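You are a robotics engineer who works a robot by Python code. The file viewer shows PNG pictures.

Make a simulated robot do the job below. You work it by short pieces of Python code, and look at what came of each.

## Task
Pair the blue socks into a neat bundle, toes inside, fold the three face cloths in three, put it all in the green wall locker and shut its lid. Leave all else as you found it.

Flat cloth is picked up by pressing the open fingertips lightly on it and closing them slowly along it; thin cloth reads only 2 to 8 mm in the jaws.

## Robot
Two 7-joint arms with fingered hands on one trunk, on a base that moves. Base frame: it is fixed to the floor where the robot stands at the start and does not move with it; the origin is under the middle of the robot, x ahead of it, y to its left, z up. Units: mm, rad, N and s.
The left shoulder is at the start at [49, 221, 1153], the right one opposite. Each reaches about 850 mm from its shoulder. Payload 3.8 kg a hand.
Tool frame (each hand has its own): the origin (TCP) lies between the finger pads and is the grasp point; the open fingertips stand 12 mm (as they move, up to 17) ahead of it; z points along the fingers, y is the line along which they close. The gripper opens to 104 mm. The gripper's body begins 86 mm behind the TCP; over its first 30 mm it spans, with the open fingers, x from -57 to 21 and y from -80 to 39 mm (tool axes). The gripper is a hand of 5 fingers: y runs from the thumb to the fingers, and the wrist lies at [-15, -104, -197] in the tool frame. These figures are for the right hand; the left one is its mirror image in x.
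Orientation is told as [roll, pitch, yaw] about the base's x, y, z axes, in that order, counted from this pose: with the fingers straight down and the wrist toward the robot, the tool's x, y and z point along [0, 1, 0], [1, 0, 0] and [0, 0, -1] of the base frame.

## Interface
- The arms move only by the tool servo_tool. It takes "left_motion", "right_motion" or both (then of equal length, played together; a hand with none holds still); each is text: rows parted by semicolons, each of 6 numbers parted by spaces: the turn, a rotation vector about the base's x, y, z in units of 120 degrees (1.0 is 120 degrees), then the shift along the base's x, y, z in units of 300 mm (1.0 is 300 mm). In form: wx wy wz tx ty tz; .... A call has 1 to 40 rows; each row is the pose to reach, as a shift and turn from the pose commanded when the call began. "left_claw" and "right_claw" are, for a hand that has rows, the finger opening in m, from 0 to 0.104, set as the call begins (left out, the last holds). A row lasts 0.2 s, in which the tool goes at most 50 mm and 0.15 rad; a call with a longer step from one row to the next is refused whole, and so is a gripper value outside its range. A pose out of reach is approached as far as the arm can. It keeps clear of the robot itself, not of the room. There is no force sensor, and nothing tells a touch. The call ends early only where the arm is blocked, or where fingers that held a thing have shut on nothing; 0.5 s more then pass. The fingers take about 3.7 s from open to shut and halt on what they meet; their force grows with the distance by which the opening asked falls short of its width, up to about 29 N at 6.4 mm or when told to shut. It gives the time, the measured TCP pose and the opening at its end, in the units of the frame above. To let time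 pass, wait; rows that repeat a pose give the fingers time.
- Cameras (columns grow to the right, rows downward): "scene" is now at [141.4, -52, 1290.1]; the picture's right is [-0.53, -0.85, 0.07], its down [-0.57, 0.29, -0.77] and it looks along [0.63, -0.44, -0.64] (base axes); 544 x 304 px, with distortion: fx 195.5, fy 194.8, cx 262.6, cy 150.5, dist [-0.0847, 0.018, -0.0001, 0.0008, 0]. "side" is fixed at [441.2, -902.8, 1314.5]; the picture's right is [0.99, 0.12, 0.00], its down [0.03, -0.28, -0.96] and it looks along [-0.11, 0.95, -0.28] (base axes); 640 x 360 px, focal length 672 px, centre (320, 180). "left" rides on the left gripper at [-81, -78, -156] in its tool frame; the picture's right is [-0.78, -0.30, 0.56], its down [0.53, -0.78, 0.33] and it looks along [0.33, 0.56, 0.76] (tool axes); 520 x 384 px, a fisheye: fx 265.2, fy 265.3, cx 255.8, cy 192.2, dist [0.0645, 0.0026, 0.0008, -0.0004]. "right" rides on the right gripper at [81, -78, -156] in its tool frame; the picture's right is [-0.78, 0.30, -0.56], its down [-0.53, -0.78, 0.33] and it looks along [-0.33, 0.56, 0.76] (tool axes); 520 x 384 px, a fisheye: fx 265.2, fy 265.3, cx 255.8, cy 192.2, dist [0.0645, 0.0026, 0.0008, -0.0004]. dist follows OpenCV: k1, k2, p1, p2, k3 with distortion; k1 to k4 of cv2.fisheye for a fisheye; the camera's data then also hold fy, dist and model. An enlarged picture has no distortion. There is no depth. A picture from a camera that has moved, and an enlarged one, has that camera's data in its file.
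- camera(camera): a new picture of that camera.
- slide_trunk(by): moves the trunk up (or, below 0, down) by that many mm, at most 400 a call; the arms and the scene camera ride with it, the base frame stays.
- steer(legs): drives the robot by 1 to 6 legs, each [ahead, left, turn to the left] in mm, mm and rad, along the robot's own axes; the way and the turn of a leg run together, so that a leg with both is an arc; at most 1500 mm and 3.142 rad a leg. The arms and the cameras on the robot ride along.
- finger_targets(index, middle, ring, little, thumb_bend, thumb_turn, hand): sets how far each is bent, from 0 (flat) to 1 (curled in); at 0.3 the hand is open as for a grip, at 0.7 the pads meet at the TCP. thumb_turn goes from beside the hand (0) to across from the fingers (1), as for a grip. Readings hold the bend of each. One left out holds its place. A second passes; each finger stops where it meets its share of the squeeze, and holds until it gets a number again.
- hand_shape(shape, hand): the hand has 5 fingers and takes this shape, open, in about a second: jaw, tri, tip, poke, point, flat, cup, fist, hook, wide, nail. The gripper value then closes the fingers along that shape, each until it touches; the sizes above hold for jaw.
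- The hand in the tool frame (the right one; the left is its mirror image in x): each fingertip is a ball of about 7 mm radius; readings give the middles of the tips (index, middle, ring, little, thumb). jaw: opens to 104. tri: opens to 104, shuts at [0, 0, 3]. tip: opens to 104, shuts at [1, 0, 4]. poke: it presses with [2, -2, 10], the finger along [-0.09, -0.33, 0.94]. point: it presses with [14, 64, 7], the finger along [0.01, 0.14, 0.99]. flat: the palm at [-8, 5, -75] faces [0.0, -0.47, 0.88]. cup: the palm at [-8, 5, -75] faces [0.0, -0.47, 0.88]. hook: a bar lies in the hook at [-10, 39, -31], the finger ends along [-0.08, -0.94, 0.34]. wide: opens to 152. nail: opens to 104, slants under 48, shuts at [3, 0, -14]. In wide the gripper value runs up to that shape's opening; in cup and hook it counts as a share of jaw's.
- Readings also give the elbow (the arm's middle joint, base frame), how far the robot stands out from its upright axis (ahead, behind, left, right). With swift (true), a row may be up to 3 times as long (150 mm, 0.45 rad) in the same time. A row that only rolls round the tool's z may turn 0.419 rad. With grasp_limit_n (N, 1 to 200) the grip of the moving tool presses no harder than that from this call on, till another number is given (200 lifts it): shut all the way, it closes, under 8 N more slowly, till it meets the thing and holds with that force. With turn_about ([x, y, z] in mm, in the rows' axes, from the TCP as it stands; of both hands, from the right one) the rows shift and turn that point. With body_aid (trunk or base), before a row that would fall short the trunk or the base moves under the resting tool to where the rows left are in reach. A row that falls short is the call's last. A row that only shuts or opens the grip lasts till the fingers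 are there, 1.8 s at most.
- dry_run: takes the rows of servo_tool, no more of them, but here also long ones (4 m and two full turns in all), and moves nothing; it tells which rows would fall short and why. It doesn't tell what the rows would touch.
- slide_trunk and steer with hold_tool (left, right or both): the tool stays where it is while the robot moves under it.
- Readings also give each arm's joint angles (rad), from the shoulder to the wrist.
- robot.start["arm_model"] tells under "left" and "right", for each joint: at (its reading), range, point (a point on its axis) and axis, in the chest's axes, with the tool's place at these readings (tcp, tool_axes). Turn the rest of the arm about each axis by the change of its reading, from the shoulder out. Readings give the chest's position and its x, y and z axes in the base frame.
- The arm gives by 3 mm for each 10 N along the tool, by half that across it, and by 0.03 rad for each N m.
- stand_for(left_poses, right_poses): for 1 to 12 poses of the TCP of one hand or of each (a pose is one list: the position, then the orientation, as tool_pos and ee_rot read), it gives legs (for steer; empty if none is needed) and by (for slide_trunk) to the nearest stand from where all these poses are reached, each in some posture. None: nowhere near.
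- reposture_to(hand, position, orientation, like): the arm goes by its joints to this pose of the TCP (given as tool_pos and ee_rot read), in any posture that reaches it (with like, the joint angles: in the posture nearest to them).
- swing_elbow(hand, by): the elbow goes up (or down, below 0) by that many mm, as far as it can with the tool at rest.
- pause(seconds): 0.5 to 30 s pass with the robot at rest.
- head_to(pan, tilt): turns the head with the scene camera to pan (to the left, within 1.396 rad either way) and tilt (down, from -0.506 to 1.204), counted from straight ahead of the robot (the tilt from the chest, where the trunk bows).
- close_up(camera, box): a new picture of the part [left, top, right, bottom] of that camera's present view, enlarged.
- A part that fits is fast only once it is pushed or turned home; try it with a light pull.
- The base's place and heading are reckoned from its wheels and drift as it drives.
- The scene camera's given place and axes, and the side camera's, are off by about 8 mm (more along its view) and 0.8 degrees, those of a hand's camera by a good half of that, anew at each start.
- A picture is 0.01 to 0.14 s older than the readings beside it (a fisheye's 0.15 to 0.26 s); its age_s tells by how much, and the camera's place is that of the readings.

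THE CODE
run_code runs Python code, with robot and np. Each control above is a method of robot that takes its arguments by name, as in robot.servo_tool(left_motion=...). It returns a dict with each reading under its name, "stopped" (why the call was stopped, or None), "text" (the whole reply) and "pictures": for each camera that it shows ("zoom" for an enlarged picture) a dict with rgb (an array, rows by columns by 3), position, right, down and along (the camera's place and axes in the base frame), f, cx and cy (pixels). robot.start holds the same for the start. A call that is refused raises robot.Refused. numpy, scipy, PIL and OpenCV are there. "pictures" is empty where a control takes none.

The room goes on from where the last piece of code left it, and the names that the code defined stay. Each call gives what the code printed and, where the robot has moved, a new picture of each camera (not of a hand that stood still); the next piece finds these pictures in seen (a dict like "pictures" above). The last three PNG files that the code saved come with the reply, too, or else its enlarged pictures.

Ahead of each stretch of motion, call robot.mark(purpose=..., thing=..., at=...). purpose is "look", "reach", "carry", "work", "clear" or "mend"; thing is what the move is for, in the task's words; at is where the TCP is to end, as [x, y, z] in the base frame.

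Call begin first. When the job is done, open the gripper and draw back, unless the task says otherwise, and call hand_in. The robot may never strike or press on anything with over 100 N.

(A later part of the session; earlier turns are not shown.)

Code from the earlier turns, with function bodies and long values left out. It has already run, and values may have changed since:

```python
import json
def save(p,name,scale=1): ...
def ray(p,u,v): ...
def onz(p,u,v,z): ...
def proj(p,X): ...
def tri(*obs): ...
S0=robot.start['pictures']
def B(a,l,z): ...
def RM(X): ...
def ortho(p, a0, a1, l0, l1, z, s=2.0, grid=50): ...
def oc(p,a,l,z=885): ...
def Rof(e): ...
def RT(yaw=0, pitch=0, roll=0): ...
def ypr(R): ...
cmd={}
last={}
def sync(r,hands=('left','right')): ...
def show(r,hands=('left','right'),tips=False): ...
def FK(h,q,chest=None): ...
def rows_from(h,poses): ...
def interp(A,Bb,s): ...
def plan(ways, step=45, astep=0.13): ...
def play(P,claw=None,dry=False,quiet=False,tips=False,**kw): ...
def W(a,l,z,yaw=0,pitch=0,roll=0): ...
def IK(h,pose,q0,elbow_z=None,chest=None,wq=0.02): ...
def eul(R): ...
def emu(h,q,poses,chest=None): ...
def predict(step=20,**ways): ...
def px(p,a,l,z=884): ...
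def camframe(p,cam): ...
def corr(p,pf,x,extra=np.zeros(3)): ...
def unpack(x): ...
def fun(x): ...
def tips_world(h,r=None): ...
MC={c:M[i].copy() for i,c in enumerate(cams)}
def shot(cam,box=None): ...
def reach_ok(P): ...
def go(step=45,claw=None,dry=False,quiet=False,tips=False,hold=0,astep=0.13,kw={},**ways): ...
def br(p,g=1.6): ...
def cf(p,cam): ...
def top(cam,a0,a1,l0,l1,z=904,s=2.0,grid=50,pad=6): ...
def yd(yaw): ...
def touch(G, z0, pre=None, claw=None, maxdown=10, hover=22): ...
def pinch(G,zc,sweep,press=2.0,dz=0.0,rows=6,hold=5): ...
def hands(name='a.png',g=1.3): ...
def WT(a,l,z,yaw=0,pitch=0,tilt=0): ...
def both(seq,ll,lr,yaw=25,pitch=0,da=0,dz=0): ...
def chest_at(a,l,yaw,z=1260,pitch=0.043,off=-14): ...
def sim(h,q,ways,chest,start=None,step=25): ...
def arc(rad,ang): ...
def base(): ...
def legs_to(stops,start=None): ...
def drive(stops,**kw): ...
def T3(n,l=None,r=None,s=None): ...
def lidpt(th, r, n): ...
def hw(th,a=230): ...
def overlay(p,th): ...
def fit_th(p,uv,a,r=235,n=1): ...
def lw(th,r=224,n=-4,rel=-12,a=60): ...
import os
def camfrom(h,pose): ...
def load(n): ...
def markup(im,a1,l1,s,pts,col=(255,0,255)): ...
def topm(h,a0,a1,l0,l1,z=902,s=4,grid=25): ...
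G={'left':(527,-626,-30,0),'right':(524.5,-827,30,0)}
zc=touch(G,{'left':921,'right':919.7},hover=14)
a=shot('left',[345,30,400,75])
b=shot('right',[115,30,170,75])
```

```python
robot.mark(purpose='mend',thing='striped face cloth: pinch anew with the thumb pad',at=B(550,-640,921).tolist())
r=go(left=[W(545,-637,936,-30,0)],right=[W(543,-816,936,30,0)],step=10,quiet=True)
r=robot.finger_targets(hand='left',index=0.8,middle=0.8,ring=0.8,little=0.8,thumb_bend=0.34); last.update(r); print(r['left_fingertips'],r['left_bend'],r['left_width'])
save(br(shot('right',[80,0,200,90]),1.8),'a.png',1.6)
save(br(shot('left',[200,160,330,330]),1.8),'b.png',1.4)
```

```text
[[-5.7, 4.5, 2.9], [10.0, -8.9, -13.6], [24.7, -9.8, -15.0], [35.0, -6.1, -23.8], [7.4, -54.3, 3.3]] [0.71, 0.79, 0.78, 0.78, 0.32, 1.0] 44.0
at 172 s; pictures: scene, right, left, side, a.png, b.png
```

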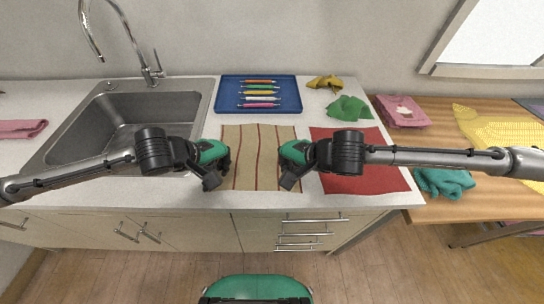

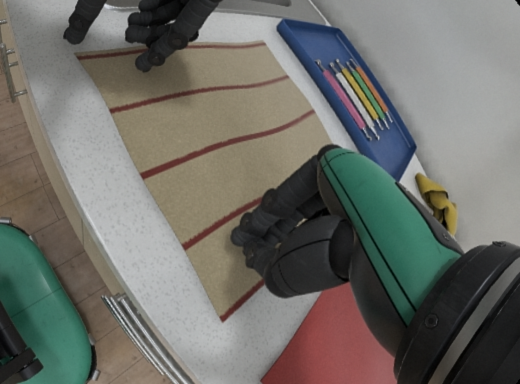

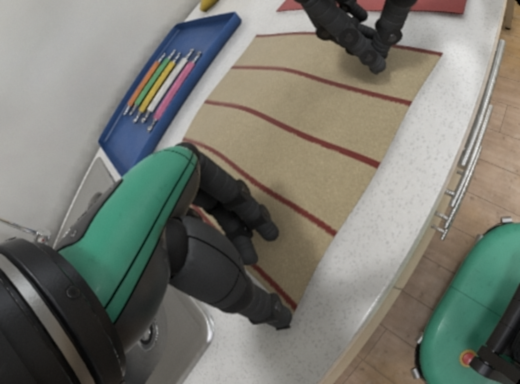

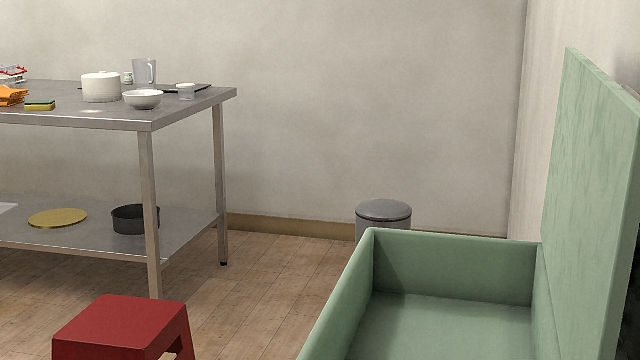

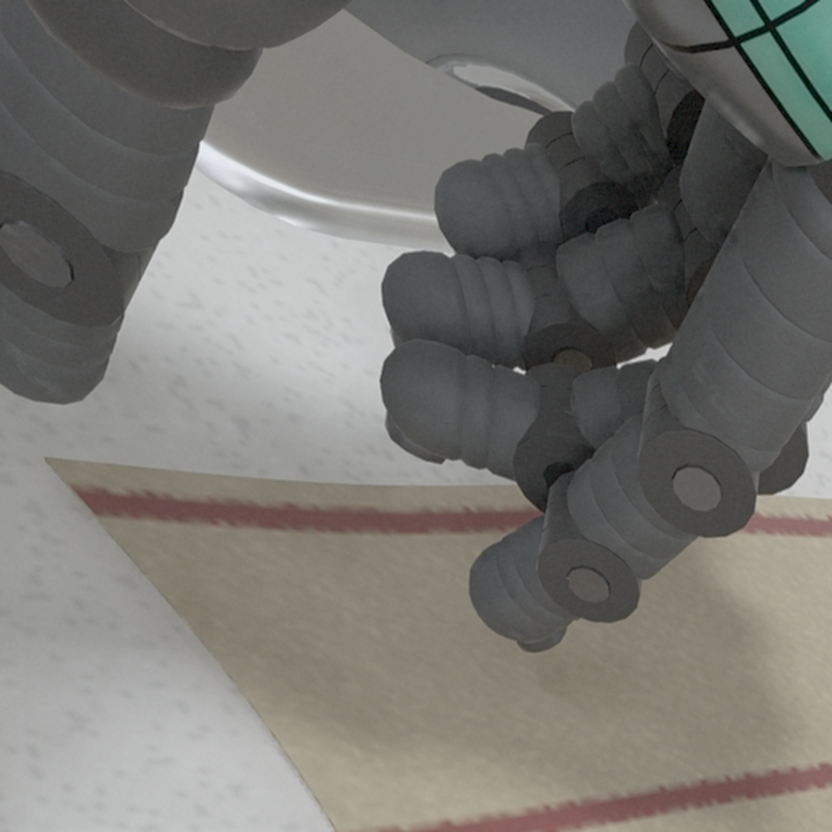

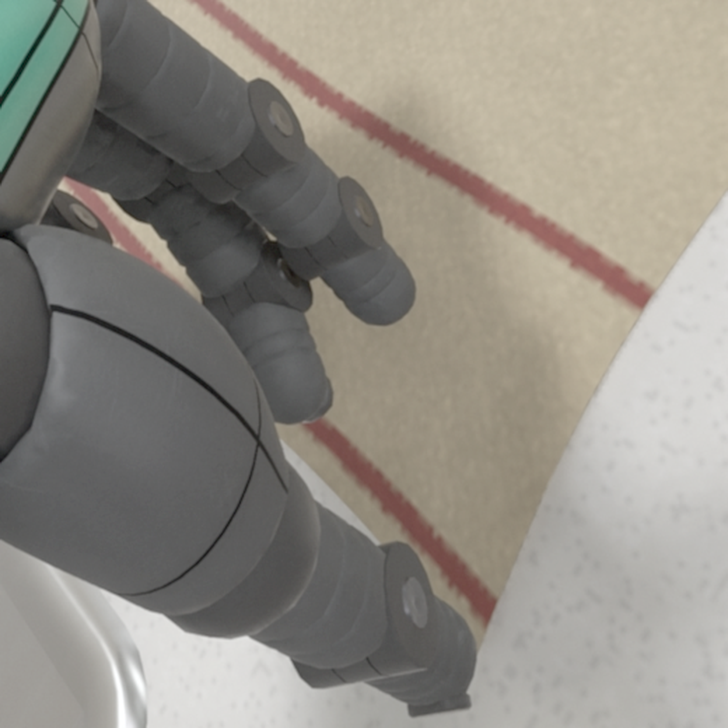

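```python
def fromthumb(t,yaw,y=52): return np.array(t,float)+yd(yaw)*y
cl=fromthumb((512,-615),-25); cr=fromthumb((510,-841),25)
r=go(left=[W(*cl,936,-25,-4)],right=[W(*cr,936,25,-4)],step=5,claw=92,hold=6,tips=True)
G={'left':(*cl,-25,-4),'right':(*cr,25,-4)}
zc=touch(G,{'left':919.6,'right':918.8},hover=12)
hands('a.png',1.0)
r=go(left=[W(*(cl+yd(-25)*14),zc['left']-2.2,-25,-4)],right=[W(*(cr+yd(25)*14),zc['right']-2.2,25,-4)],step=3.5,tips=True)
hands('b.png',1.0)
```

```text
t 174.2 stopped None
  left [ 559.2 -639.7  936.6] ypr [-25.4  -4.    0.2] err [ 0.1 -2.7  0.6] w 90.7 elbow [ 314. -281. 1147.] q [ 0.89  1.   -1.27  2.25  0.54 -1.05  0.9 ]
    tips [[-6.2, 52.9, 3.8], [10.9, 52.6, 3.2], [26.7, 53.6, 0.1], [42.1, 52.9, -17.0], [0.9, -54.1, 3.7]] [0.35, 0.35, 0.35, 0.34, 0.35, 0.98]
  right [ 557.8 -821.2  935.8] ypr [25.  -3.9  0.1] err [ 0.6 -2.2 -0.2] w 92.1 elbow [  347. -1183.  1212.] q [ 1.39  0.99 -1.79  2.24  0.55 -0.94  1.16]
    tips [[6.1, 52.0, 4.0], [-11.2, 52.9, 4.3], [-28.1, 53.7, 0.1], [-42.4, 51.5, -17.1], [0.1, -53.9, 3.4]] [0.34, 0.35, 0.35, 0.35, 0.35, 0.98]
t 175.5 stopped None
  left [ 559.2 -640.5  921.3] ypr [-25.   -3.7   0.2] err [ 0.1 -3.5  3.7] w 91.0 elbow [ 313. -284. 1140.] q [ 0.87  0.99 -1.28  2.22  0.5  -1.04  0.91]
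    tips [[-6.2, 52.9, 3.8], [10.9, 52.6, 3.2], [26.7, 53.6, 0.1], [42.1, 52.9, -17.0], [0.9, -54.1, 3.7]] [0.35, 0.35, 0.35, 0.34, 0.35, 0.98]
  right [ 557.8 -820.2  920.9] ypr [25.1 -3.4  0. ] err [ 0.7 -1.1  4.1] w 91.8 elbow [  352. -1180.  1209.] q [ 1.38  0.97 -1.82  2.21  0.52 -0.92  1.18]
    tips [[6.1, 52.0, 4.0], [-11.2, 52.9, 4.3], [-28.1, 53.7, 0.1], [-42.4, 51.5, -17.1], [-0.2, -54.1, 2.9]] [0.34, 0.35, 0.35, 0.35, 0.35, 0.98]
t 176.9 stopped None
  left [ 569.  -645.7  921.1] ypr [-25.   -3.6   0.2] err [-2.8 -2.8  2. ] w 90.7 elbow [ 321. -291. 1137.] q [ 0.88  0.95 -1.28  2.18  0.52 -1.04  0.9 ]
    tips [[-6.2, 52.9, 3.8], [10.9, 52.6, 3.2], [26.7, 53.6, 0.1], [42.1, 52.9, -17.0], [-0.1, -55.5, 2.8]] [0.35, 0.35, 0.35, 0.34, 0.35, 0.98]
  right [ 568.1 -815.9  920.7] ypr [25.  -3.4  0.1] err [-1.8 -2.8  2. ] w 92.5 elbow [  359. -1172.  1208.] q [ 1.38  0.94 -1.81  2.17  0.54 -0.92  1.17]
    tips [[6.1, 52.0, 4.0], [-11.2, 52.9, 4.3], [-28.1, 53.7, 0.1], [-42.4, 51.5, -17.1], [-0.3, -55.7, 3.2]] [0.34, 0.35, 0.35, 0.35, 0.35, 0.98]
at 177 s; pictures: scene, right, left, side, a.png, b.png
```

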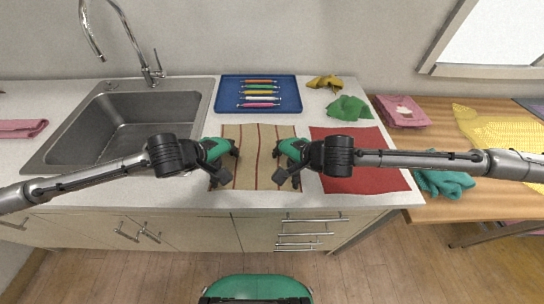

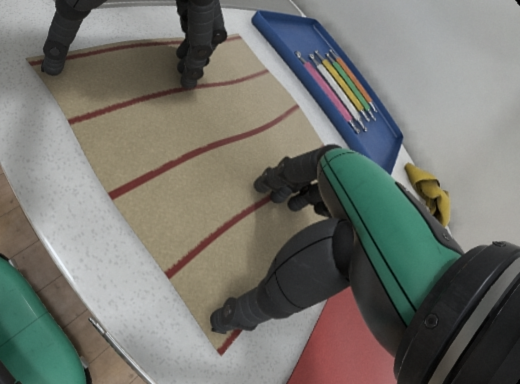

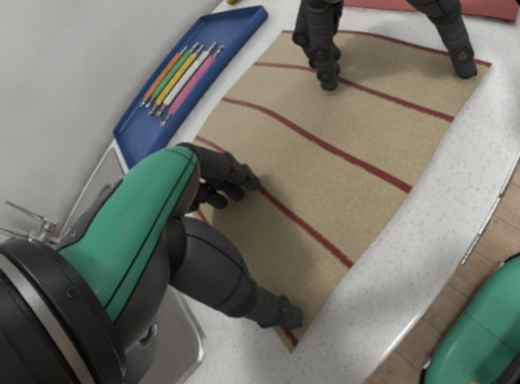

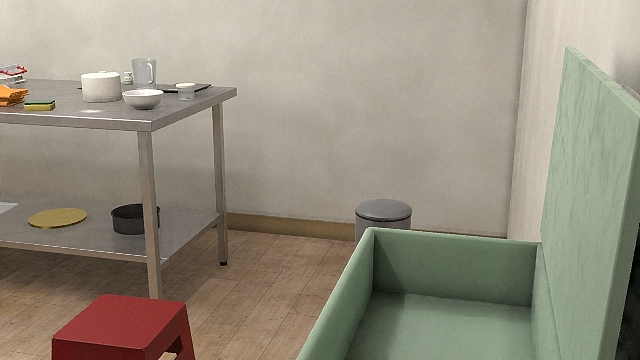

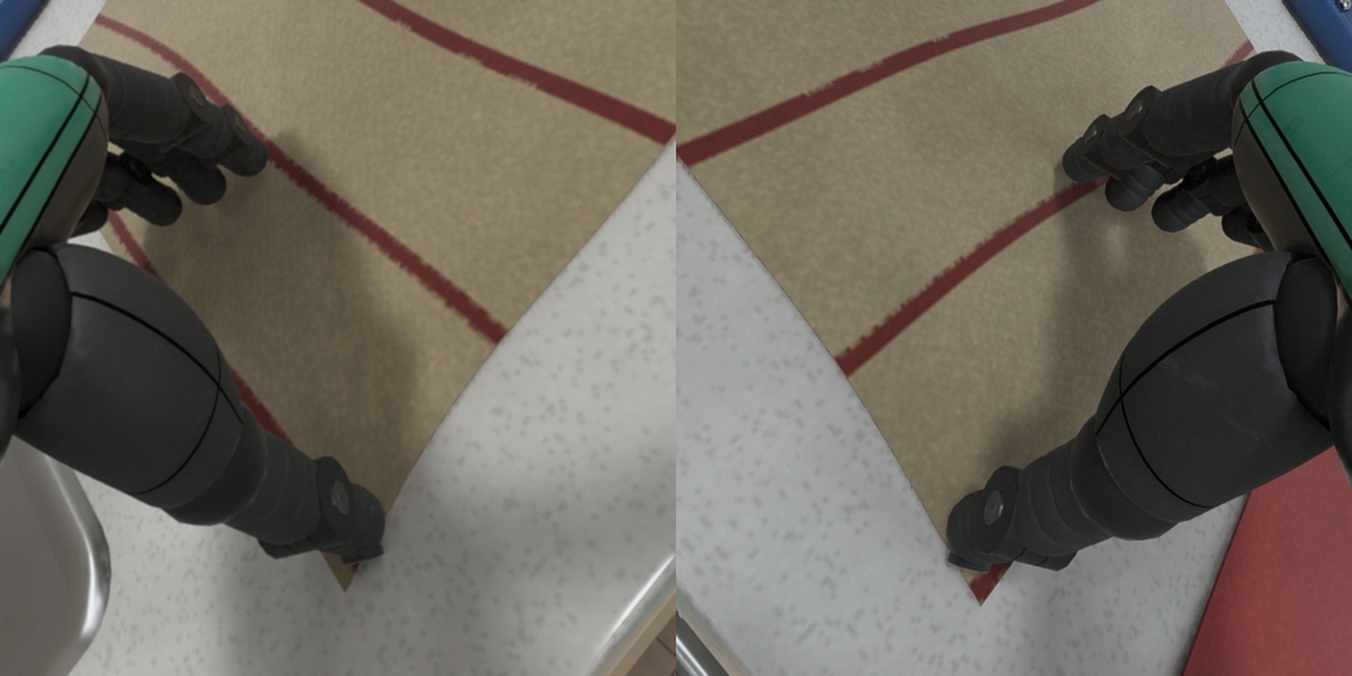

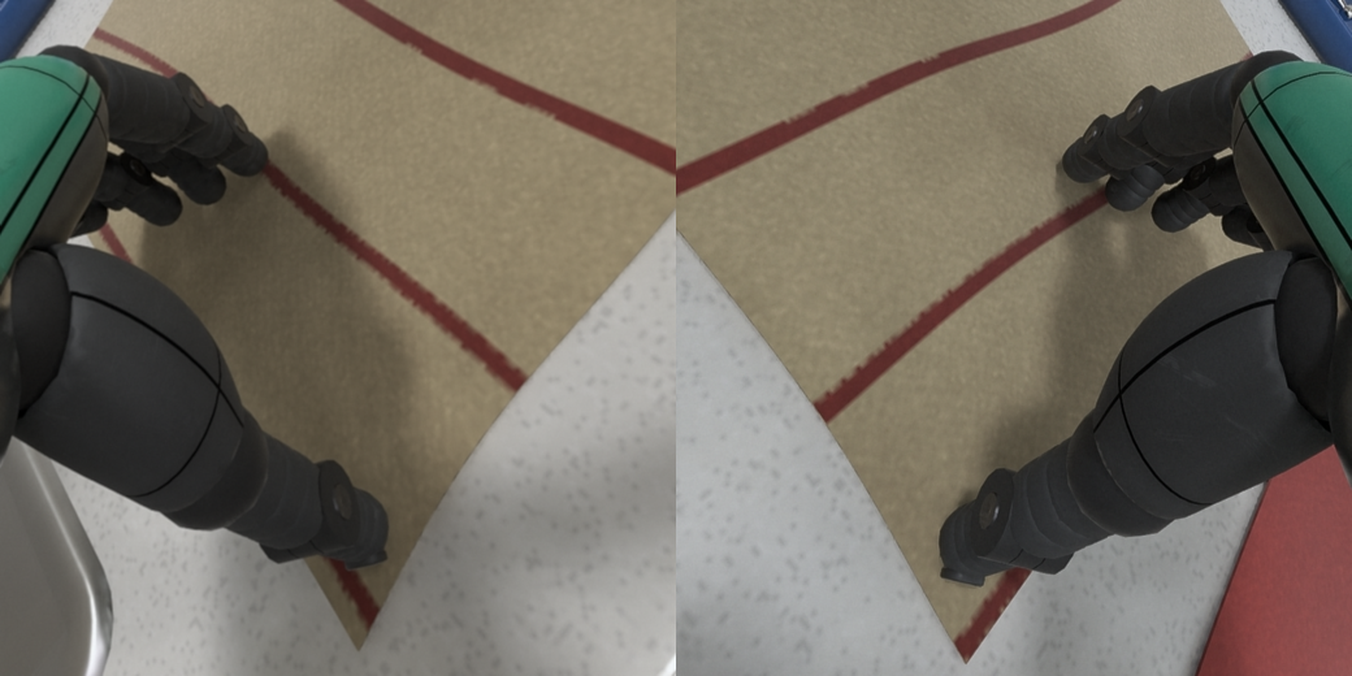

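```python
save(top('scene',430,900,-950,-550,902,1.7),'a.png')
save(np.hstack([topm('left',470,650,-760,-580,s=3.5),topm('right',470,650,-880,-700,s=3.5)]),'b.png')
save(np.hstack([br(shot('left',[435,35,500,100]),1.5),br(shot('right',[20,35,85,100]),1.5)]),'c.png',1.3)
```

```text
at 177 s; pictures: a.png, b.png, c.png
```

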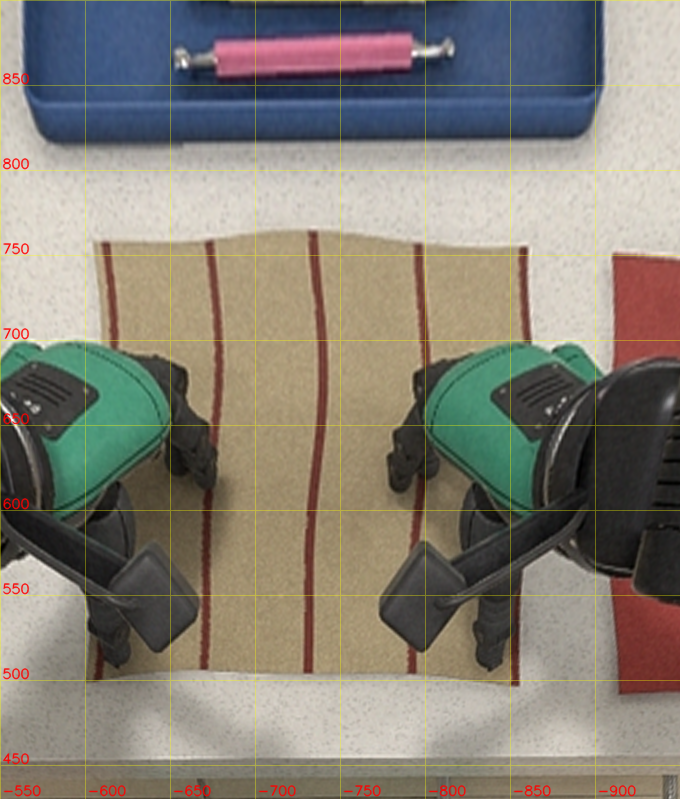

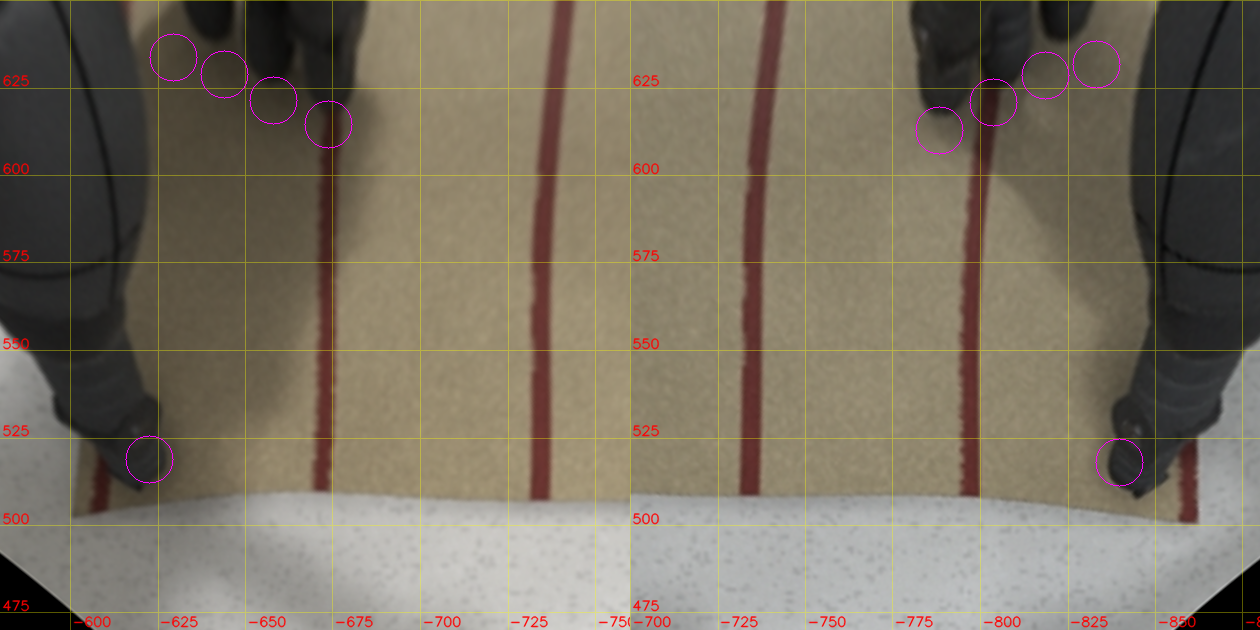

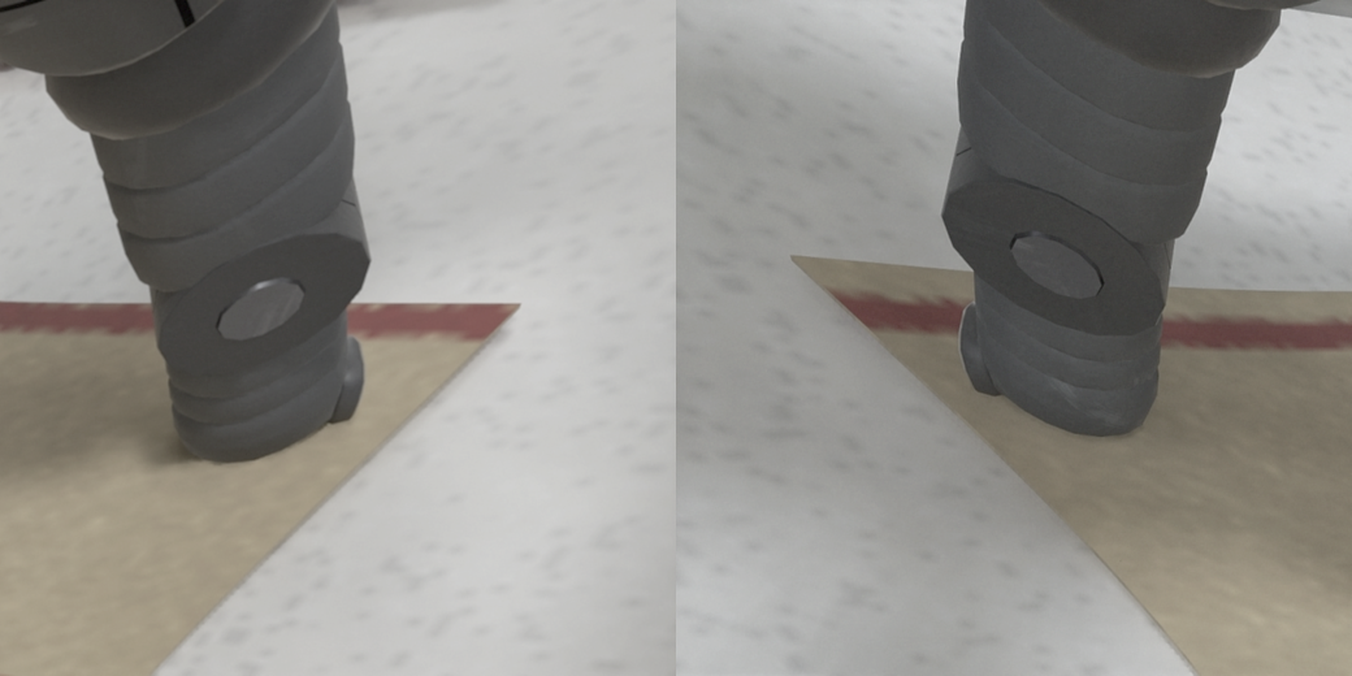

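```python
cl=fromthumb((514,-615),-20,59); cr=fromthumb((512,-841),20,59)
G={'left':(*cl,-20,0),'right':(*cr,20,0)}
zc=touch(G,{'left':916.5,'right':916},hover=11,claw=104,pre={'left':[W(*RM(cmd['left'][0])[:2],928,-25,-3)],'right':[W(*RM(cmd['right'][0])[:2],928,25,-3)]})
save(np.hstack([br(shot('left',[290,0,520,130]),1.5),br(shot('right',[0,0,230,130]),1.5)]),'a.png',1.3)
for wd in(98,92,86):
    r=go(left=[W(*cl,zc['left']-1.2,-20,0)],right=[W(*cr,zc['right']-1.2,20,0)],claw=wd,hold=1,quiet=(wd!=86),tips=True)
hands('b.png',1.0)
```

```text
t 178.4 stopped None
  left [ 568.8 -638.4  918.6] ypr [-20.2  -0.7   0.3] err [-0.6 -3.3  4.1] w 100.3 elbow [ 327. -295. 1138.] q [ 0.9   0.93 -1.29  2.16  0.53 -1.13  0.96]
    tips [[-6.3, 58.8, 2.9], [11.0, 59.1, 3.9], [26.9, 60.3, 1.9], [43.2, 57.3, -19.3], [0.1, -59.2, 2.2]] [0.3, 0.3, 0.3, 0.31, 0.21, 0.99]
  right [ 567.9 -823.   918. ] ypr [19.8 -0.9 -0.1] err [ 0.4 -2.2  4. ] w 97.7 elbow [  363. -1169.  1206.] q [ 1.38  0.92 -1.8   2.16  0.57 -1.    1.22]
    tips [[6.2, 58.9, 3.4], [-12.6, 58.8, 2.5], [-27.4, 59.4, -0.1], [-42.4, 57.2, -19.5], [0.5, -58.7, 2.1]] [0.3, 0.3, 0.31, 0.3, 0.34, 0.97]
t 181.5 stopped None
  left [ 569.3 -638.4  920.3] ypr [-20.1  -0.1   0.1] err [-0.1 -3.2  2.9] w 72.5 elbow [ 328. -295. 1139.] q [ 0.91  0.93 -1.29  2.16  0.56 -1.13  0.95]
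    tips [[-6.2, 45.6, 3.1], [10.8, 44.2, 3.9], [27.6, 44.6, 0.3], [43.0, 47.3, -14.5], [-0.1, -41.0, 4.5]] [0.41, 0.42, 0.42, 0.42, 0.42, 0.99]
  right [ 568.8 -822.1  920.2] ypr [19.8  0.   0. ] err [ 1.3 -1.2  3.4] w 83.2 elbow [  364. -1168.  1208.] q [ 1.38  0.91 -1.79  2.15  0.6  -1.    1.21]
    tips [[6.0, 46.6, 4.5], [-11.4, 48.6, 3.9], [-28.1, 51.4, -0.6], [-43.0, 51.0, -16.1], [-0.6, -43.9, 4.1]] [0.39, 0.39, 0.37, 0.37, 0.38, 0.99]
at 182 s; pictures: scene, right, left, side, a.png, b.png
```

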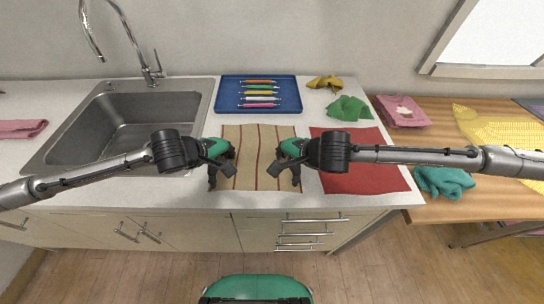

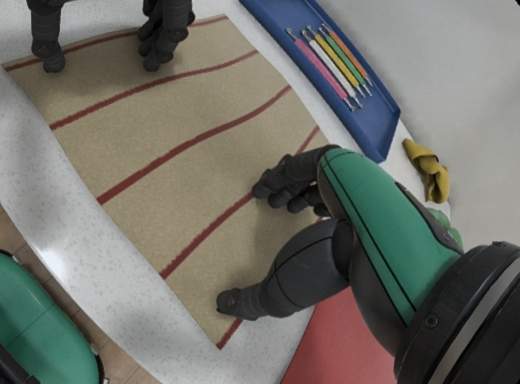

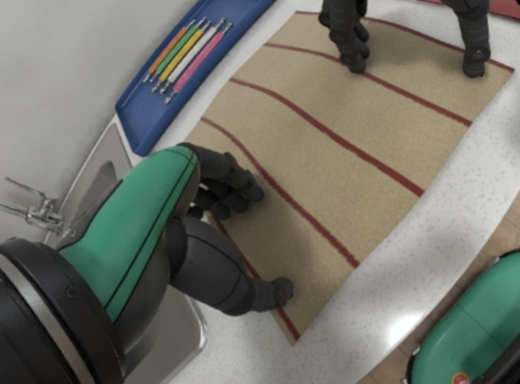

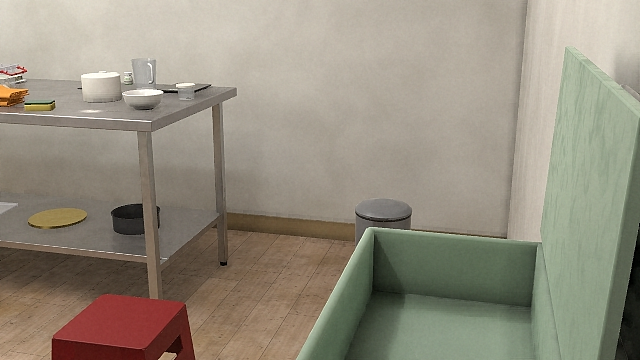

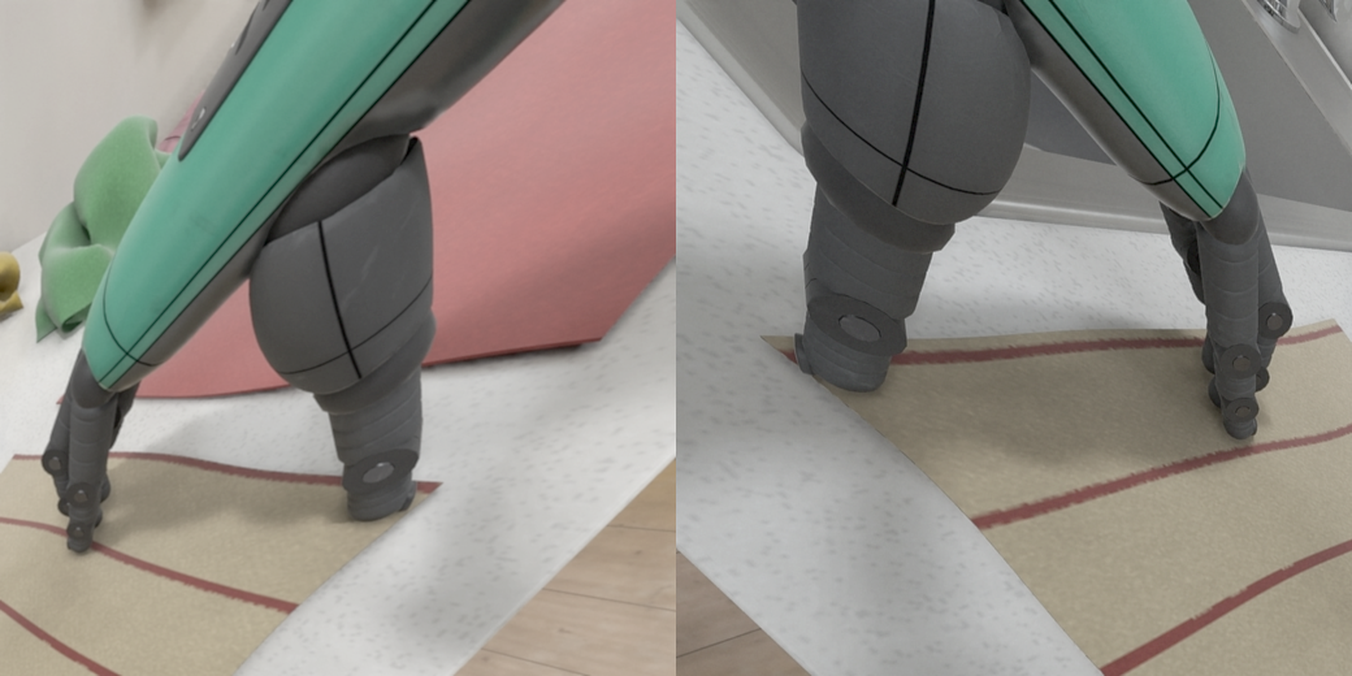

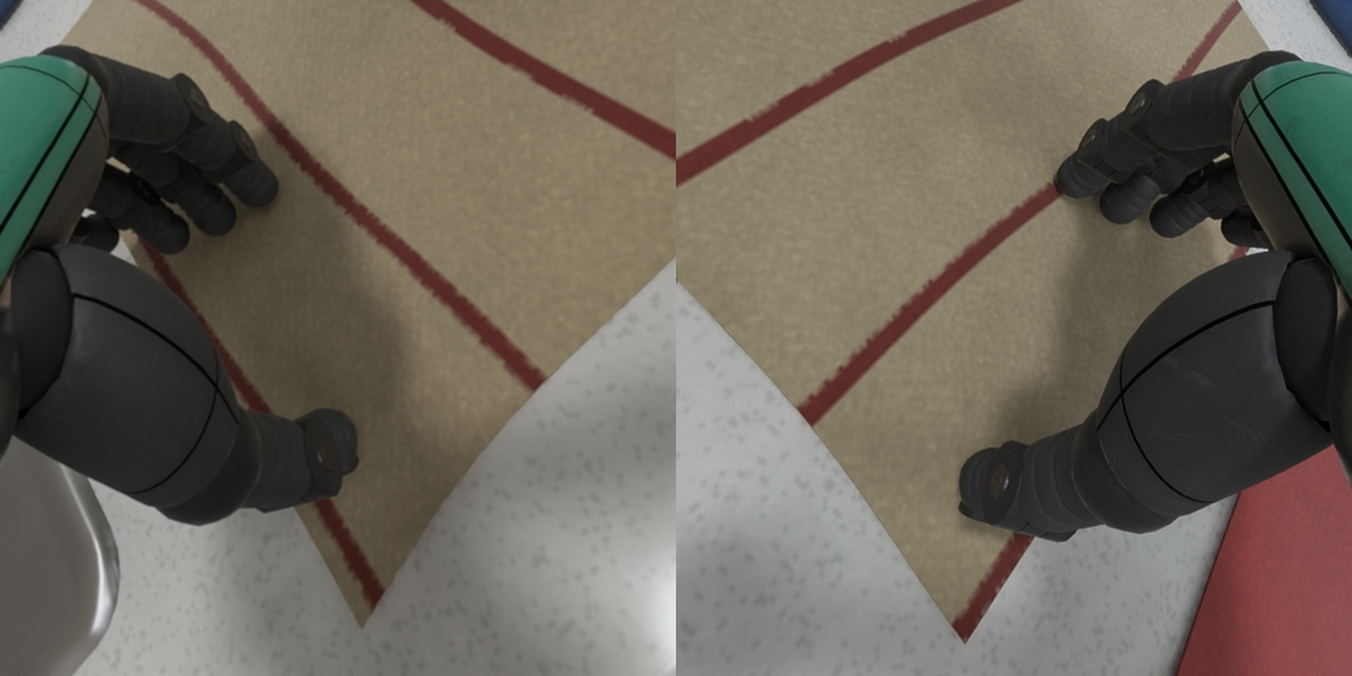

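```python
save(np.hstack([topm('left',480,640,-740,-590,s=4),topm('right',480,640,-870,-720,s=4)]),'a.png')
save(np.hstack([br(shot('left',[455,40,520,105]),1.5),br(shot('right',[0,40,85,105]),1.5)]),'b.png',1.3)
z=shot('scene',[300,115,420,200]); save(z,'c.png',2.2)
```

```text
at 182 s; pictures: a.png, b.png, c.png
```

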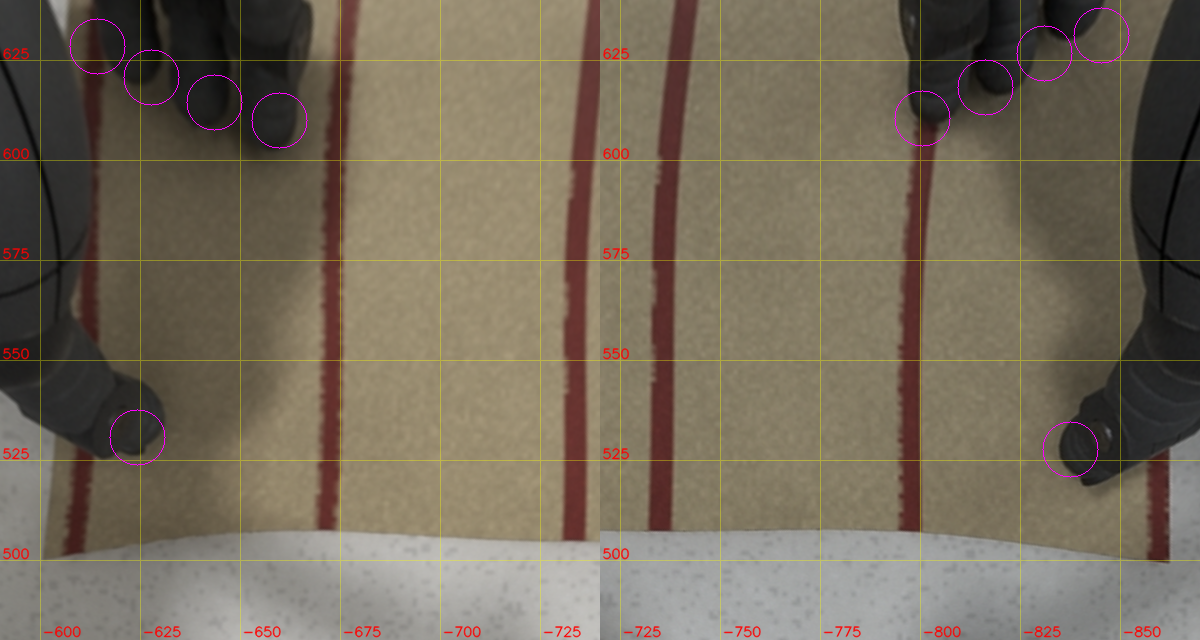

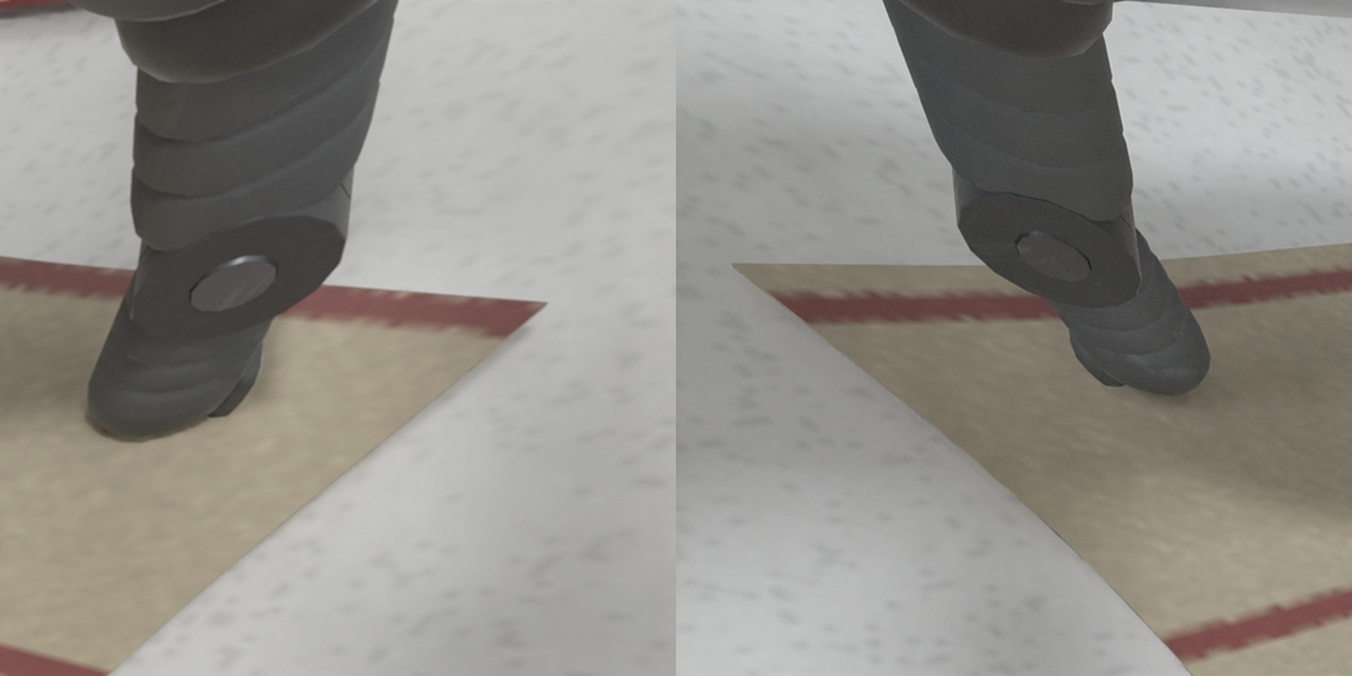

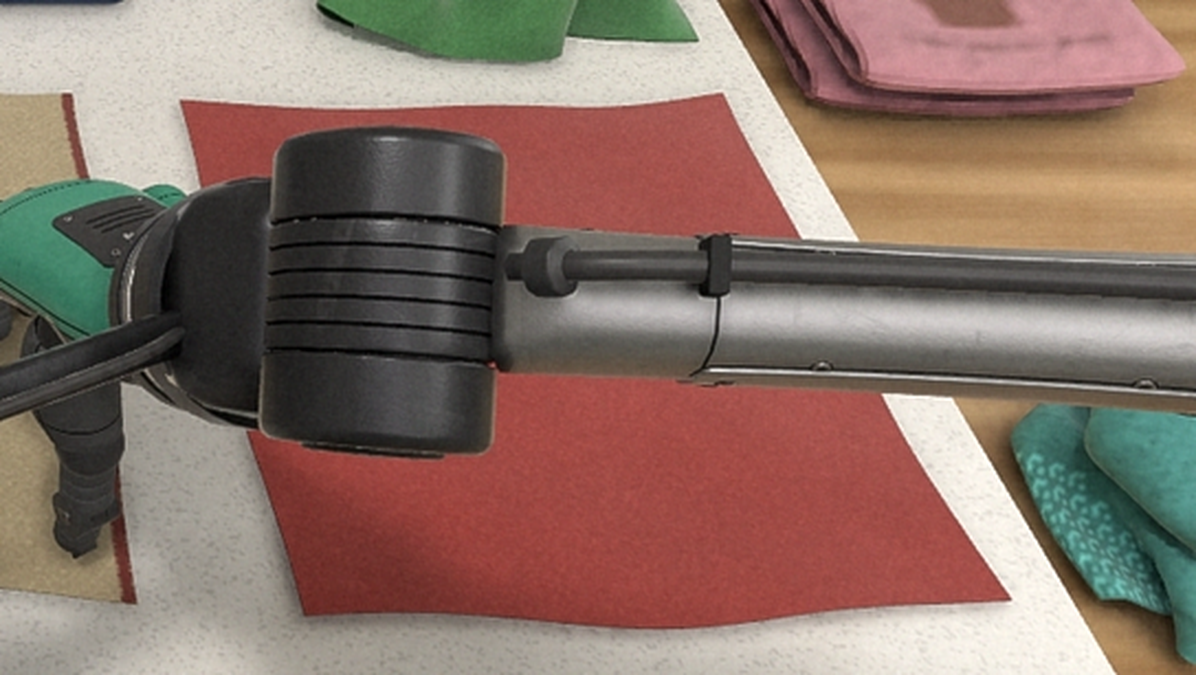

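```python
fs=sorted(os.listdir('pics'))
now=top('scene',430,900,-950,-550,902,1.7,0); pn=top.p
same=[]
for f in fs:
    if f.endswith('.json') and 'zoom' in f:
        j=json.load(open('pics/'+f))
        if np.linalg.norm(np.array(j['position'])-pn['position'])<25: same.append((f,round(j['f']),j['position']))
print(same)
old=load(same[0][0][:-5]); fullp=robot.camera(camera='scene')['pictures']['scene']
o=ortho(corr(old,fullp,MC['scene']),430,900,-950,-550,902,1.7,0)
d=np.clip(128+3*(now.astype(int)-o.astype(int)),0,255).astype(np.uint8)
save(np.hstack([now,d]),'a.png')
```

```text
[('366_zoom.json', 359, [-756.7, -155.5, 1379.6]), ('391_zoom.json', 463, [-759.4, -154.0, 1380.5]), ('426_zoom.json', 459, [-759.4, -153.3, 1379.7]), ('459_zoom.json', 666, [-759.2, -153.8, 1380.6])]
at 182 s; pictures: a.png
```

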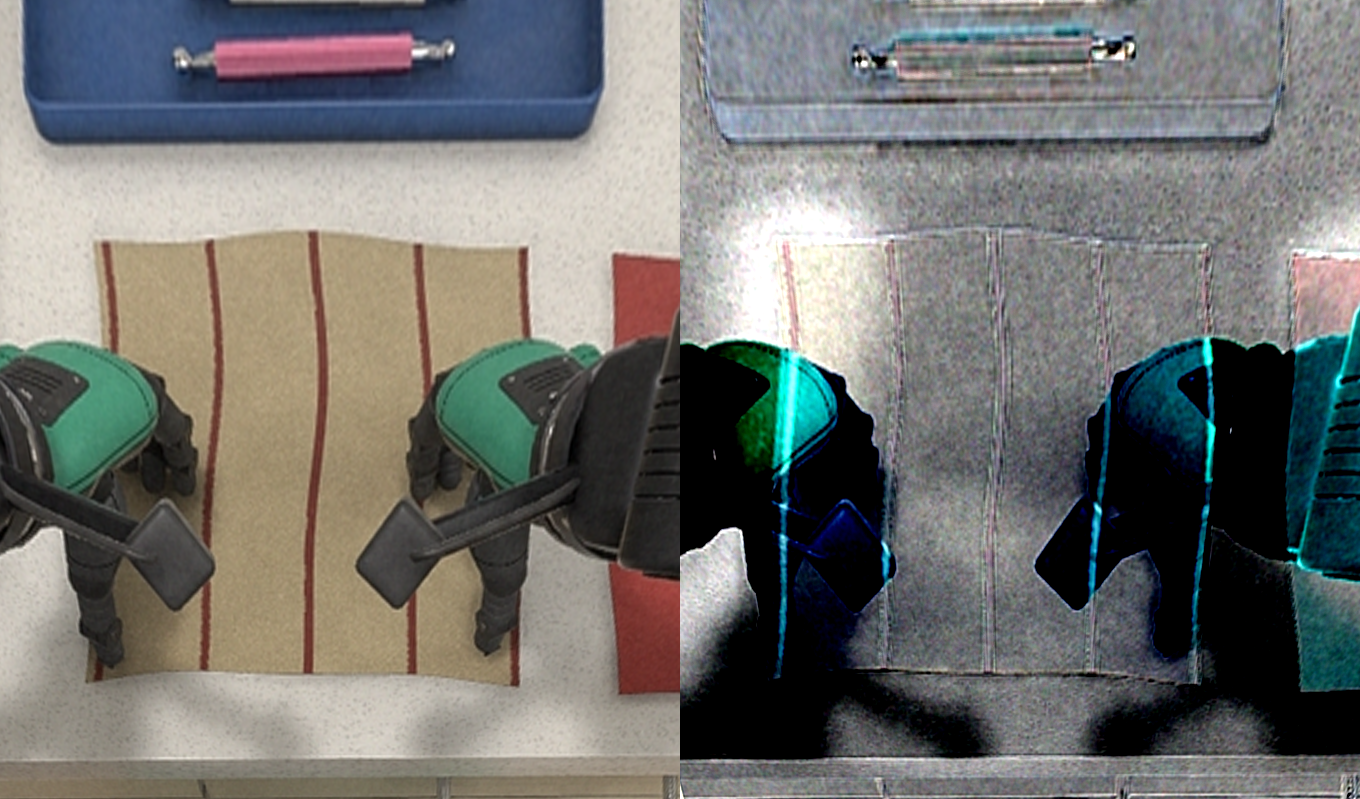

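```python
cl=fromthumb((494,-615),-25,26); cr=fromthumb((492,-840),25,26)
G={'left':(*cl,-25,-1),'right':(*cr,25,-1)}
up={'left':[W(*RM(cmd['left'][0])[:2],934,-20,0)],'right':[W(*RM(cmd['right'][0])[:2],934,20,0)]}
r=go(step=8,quiet=True,**up)
r=go(left=[W(*cl,936,-25,-1)],right=[W(*cr,936,25,-1)],step=8,claw=38,hold=2,quiet=True)
zc=touch(G,{'left':920.8,'right':920.2},hover=10)
r=go(left=[W(*(cl+yd(-25)*20),zc['left']-1.5,-25,-1)],right=[W(*(cr+yd(25)*20),zc['right']-1.5,25,-1)],step=3,tips=True)
hands('a.png',1.0)
save(np.hstack([br(shot('left',[330,0,520,130]),1.5),br(shot('right',[0,0,190,130]),1.5)]),'b.png',1.3)
```

```text
t 186.0 stopped None
  left [ 516.3 -628.8  920.9] ypr [-24.9  -0.8   0. ] err [-1.2 -2.8  2.1] w 37.7 elbow [ 295. -269. 1149.] q [ 0.83  1.07 -1.3   2.34  0.5  -1.09  0.95]
    tips [[-6.3, 26.2, 4.4], [10.4, 25.8, 4.5], [26.6, 27.0, 0.5], [43.1, 28.3, -12.1], [-0.8, -26.1, 3.2]] [0.56, 0.56, 0.55, 0.56, 0.55, 1.0]
  right [ 515.9 -831.   920.5] ypr [25.  -0.7  0.1] err [ 0.3 -1.9  2.3] w 37.7 elbow [  334. -1193.  1210.] q [ 1.37  1.04 -1.84  2.33  0.51 -0.98  1.19]
    tips [[6.1, 26.0, 3.6], [-11.0, 25.0, 4.2], [-26.9, 26.5, -0.5], [-41.3, 28.5, -11.7], [-0.1, -26.7, 3.7]] [0.56, 0.55, 0.55, 0.56, 0.55, 1.0]
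t 187.9 stopped None
  left [ 534.1 -637.8  921.4] ypr [-25.1  -0.9   0.1] err [-1.6 -3.4  2. ] w 36.6 elbow [ 310. -279. 1146.] q [ 0.88  1.02 -1.31  2.28  0.53 -1.09  0.93]
    tips [[-6.3, 26.2, 4.4], [10.4, 25.8, 4.5], [26.6, 27.0, 0.5], [43.1, 28.3, -12.1], [0.1, -27.3, 3.6]] [0.56, 0.56, 0.55, 0.56, 0.57, 1.0]
  right [ 533.5 -822.7  920.6] ypr [25.  -0.7  0.1] err [-0.1 -2.2  1.6] w 36.3 elbow [  347. -1183.  1209.] q [ 1.38  0.99 -1.82  2.27  0.55 -0.98  1.18]
    tips [[6.1, 26.0, 3.6], [-11.0, 25.0, 4.2], [-26.9, 26.5, -0.5], [-41.3, 28.5, -11.7], [1.2, -25.2, 3.2]] [0.56, 0.55, 0.55, 0.56, 0.57, 1.0]
at 188 s; pictures: scene, right, left, side, a.png, b.png
```

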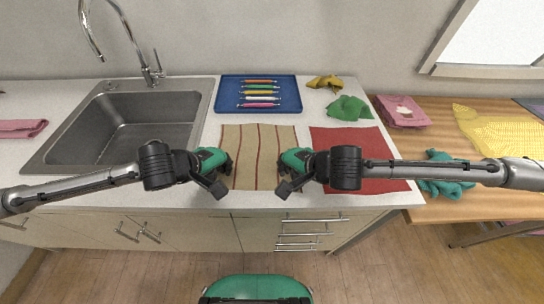

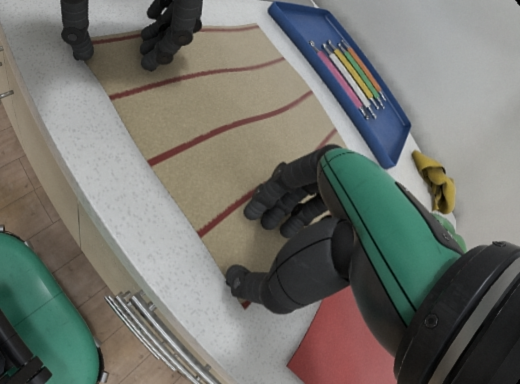

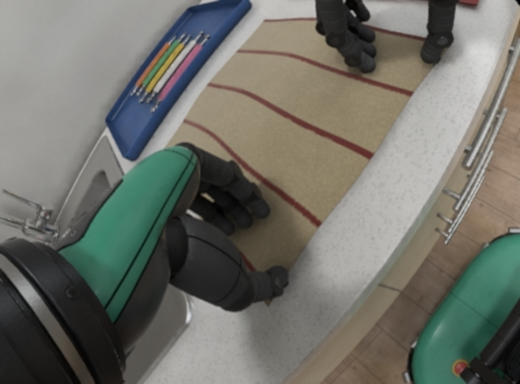

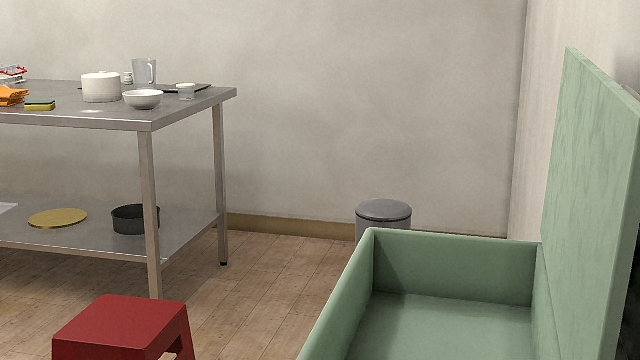

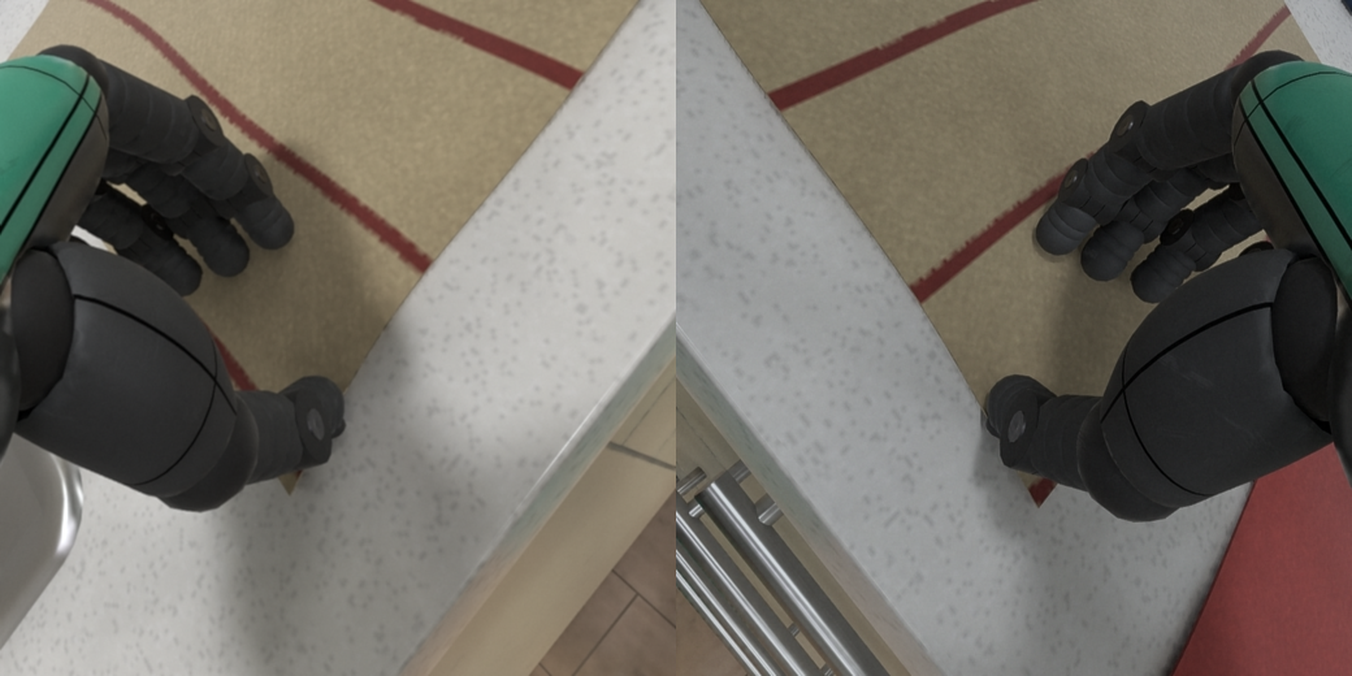

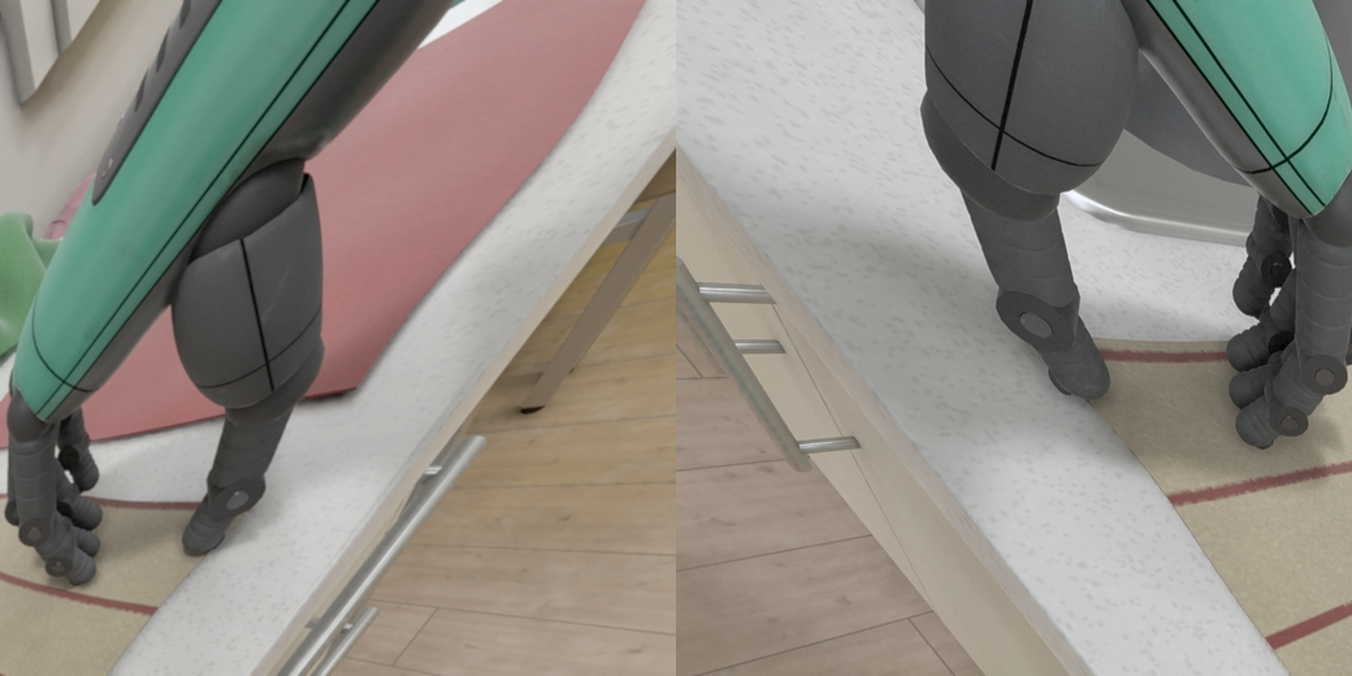

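```python
save(np.hstack([topm('left',480,580,-700,-590,s=6),topm('right',480,580,-870,-760,s=6)]),'a.png')
save(np.hstack([br(shot('left',[405,15,475,85]),1.5),br(shot('right',[50,15,120,85]),1.5)]),'b.png',1.3)
save(np.hstack([br(shot('left',[245,240,325,320]),1.5),br(shot('right',[195,240,275,320]),1.5)]),'c.png',1.3)
```

```text
at 188 s; pictures: a.png, b.png, c.png
```

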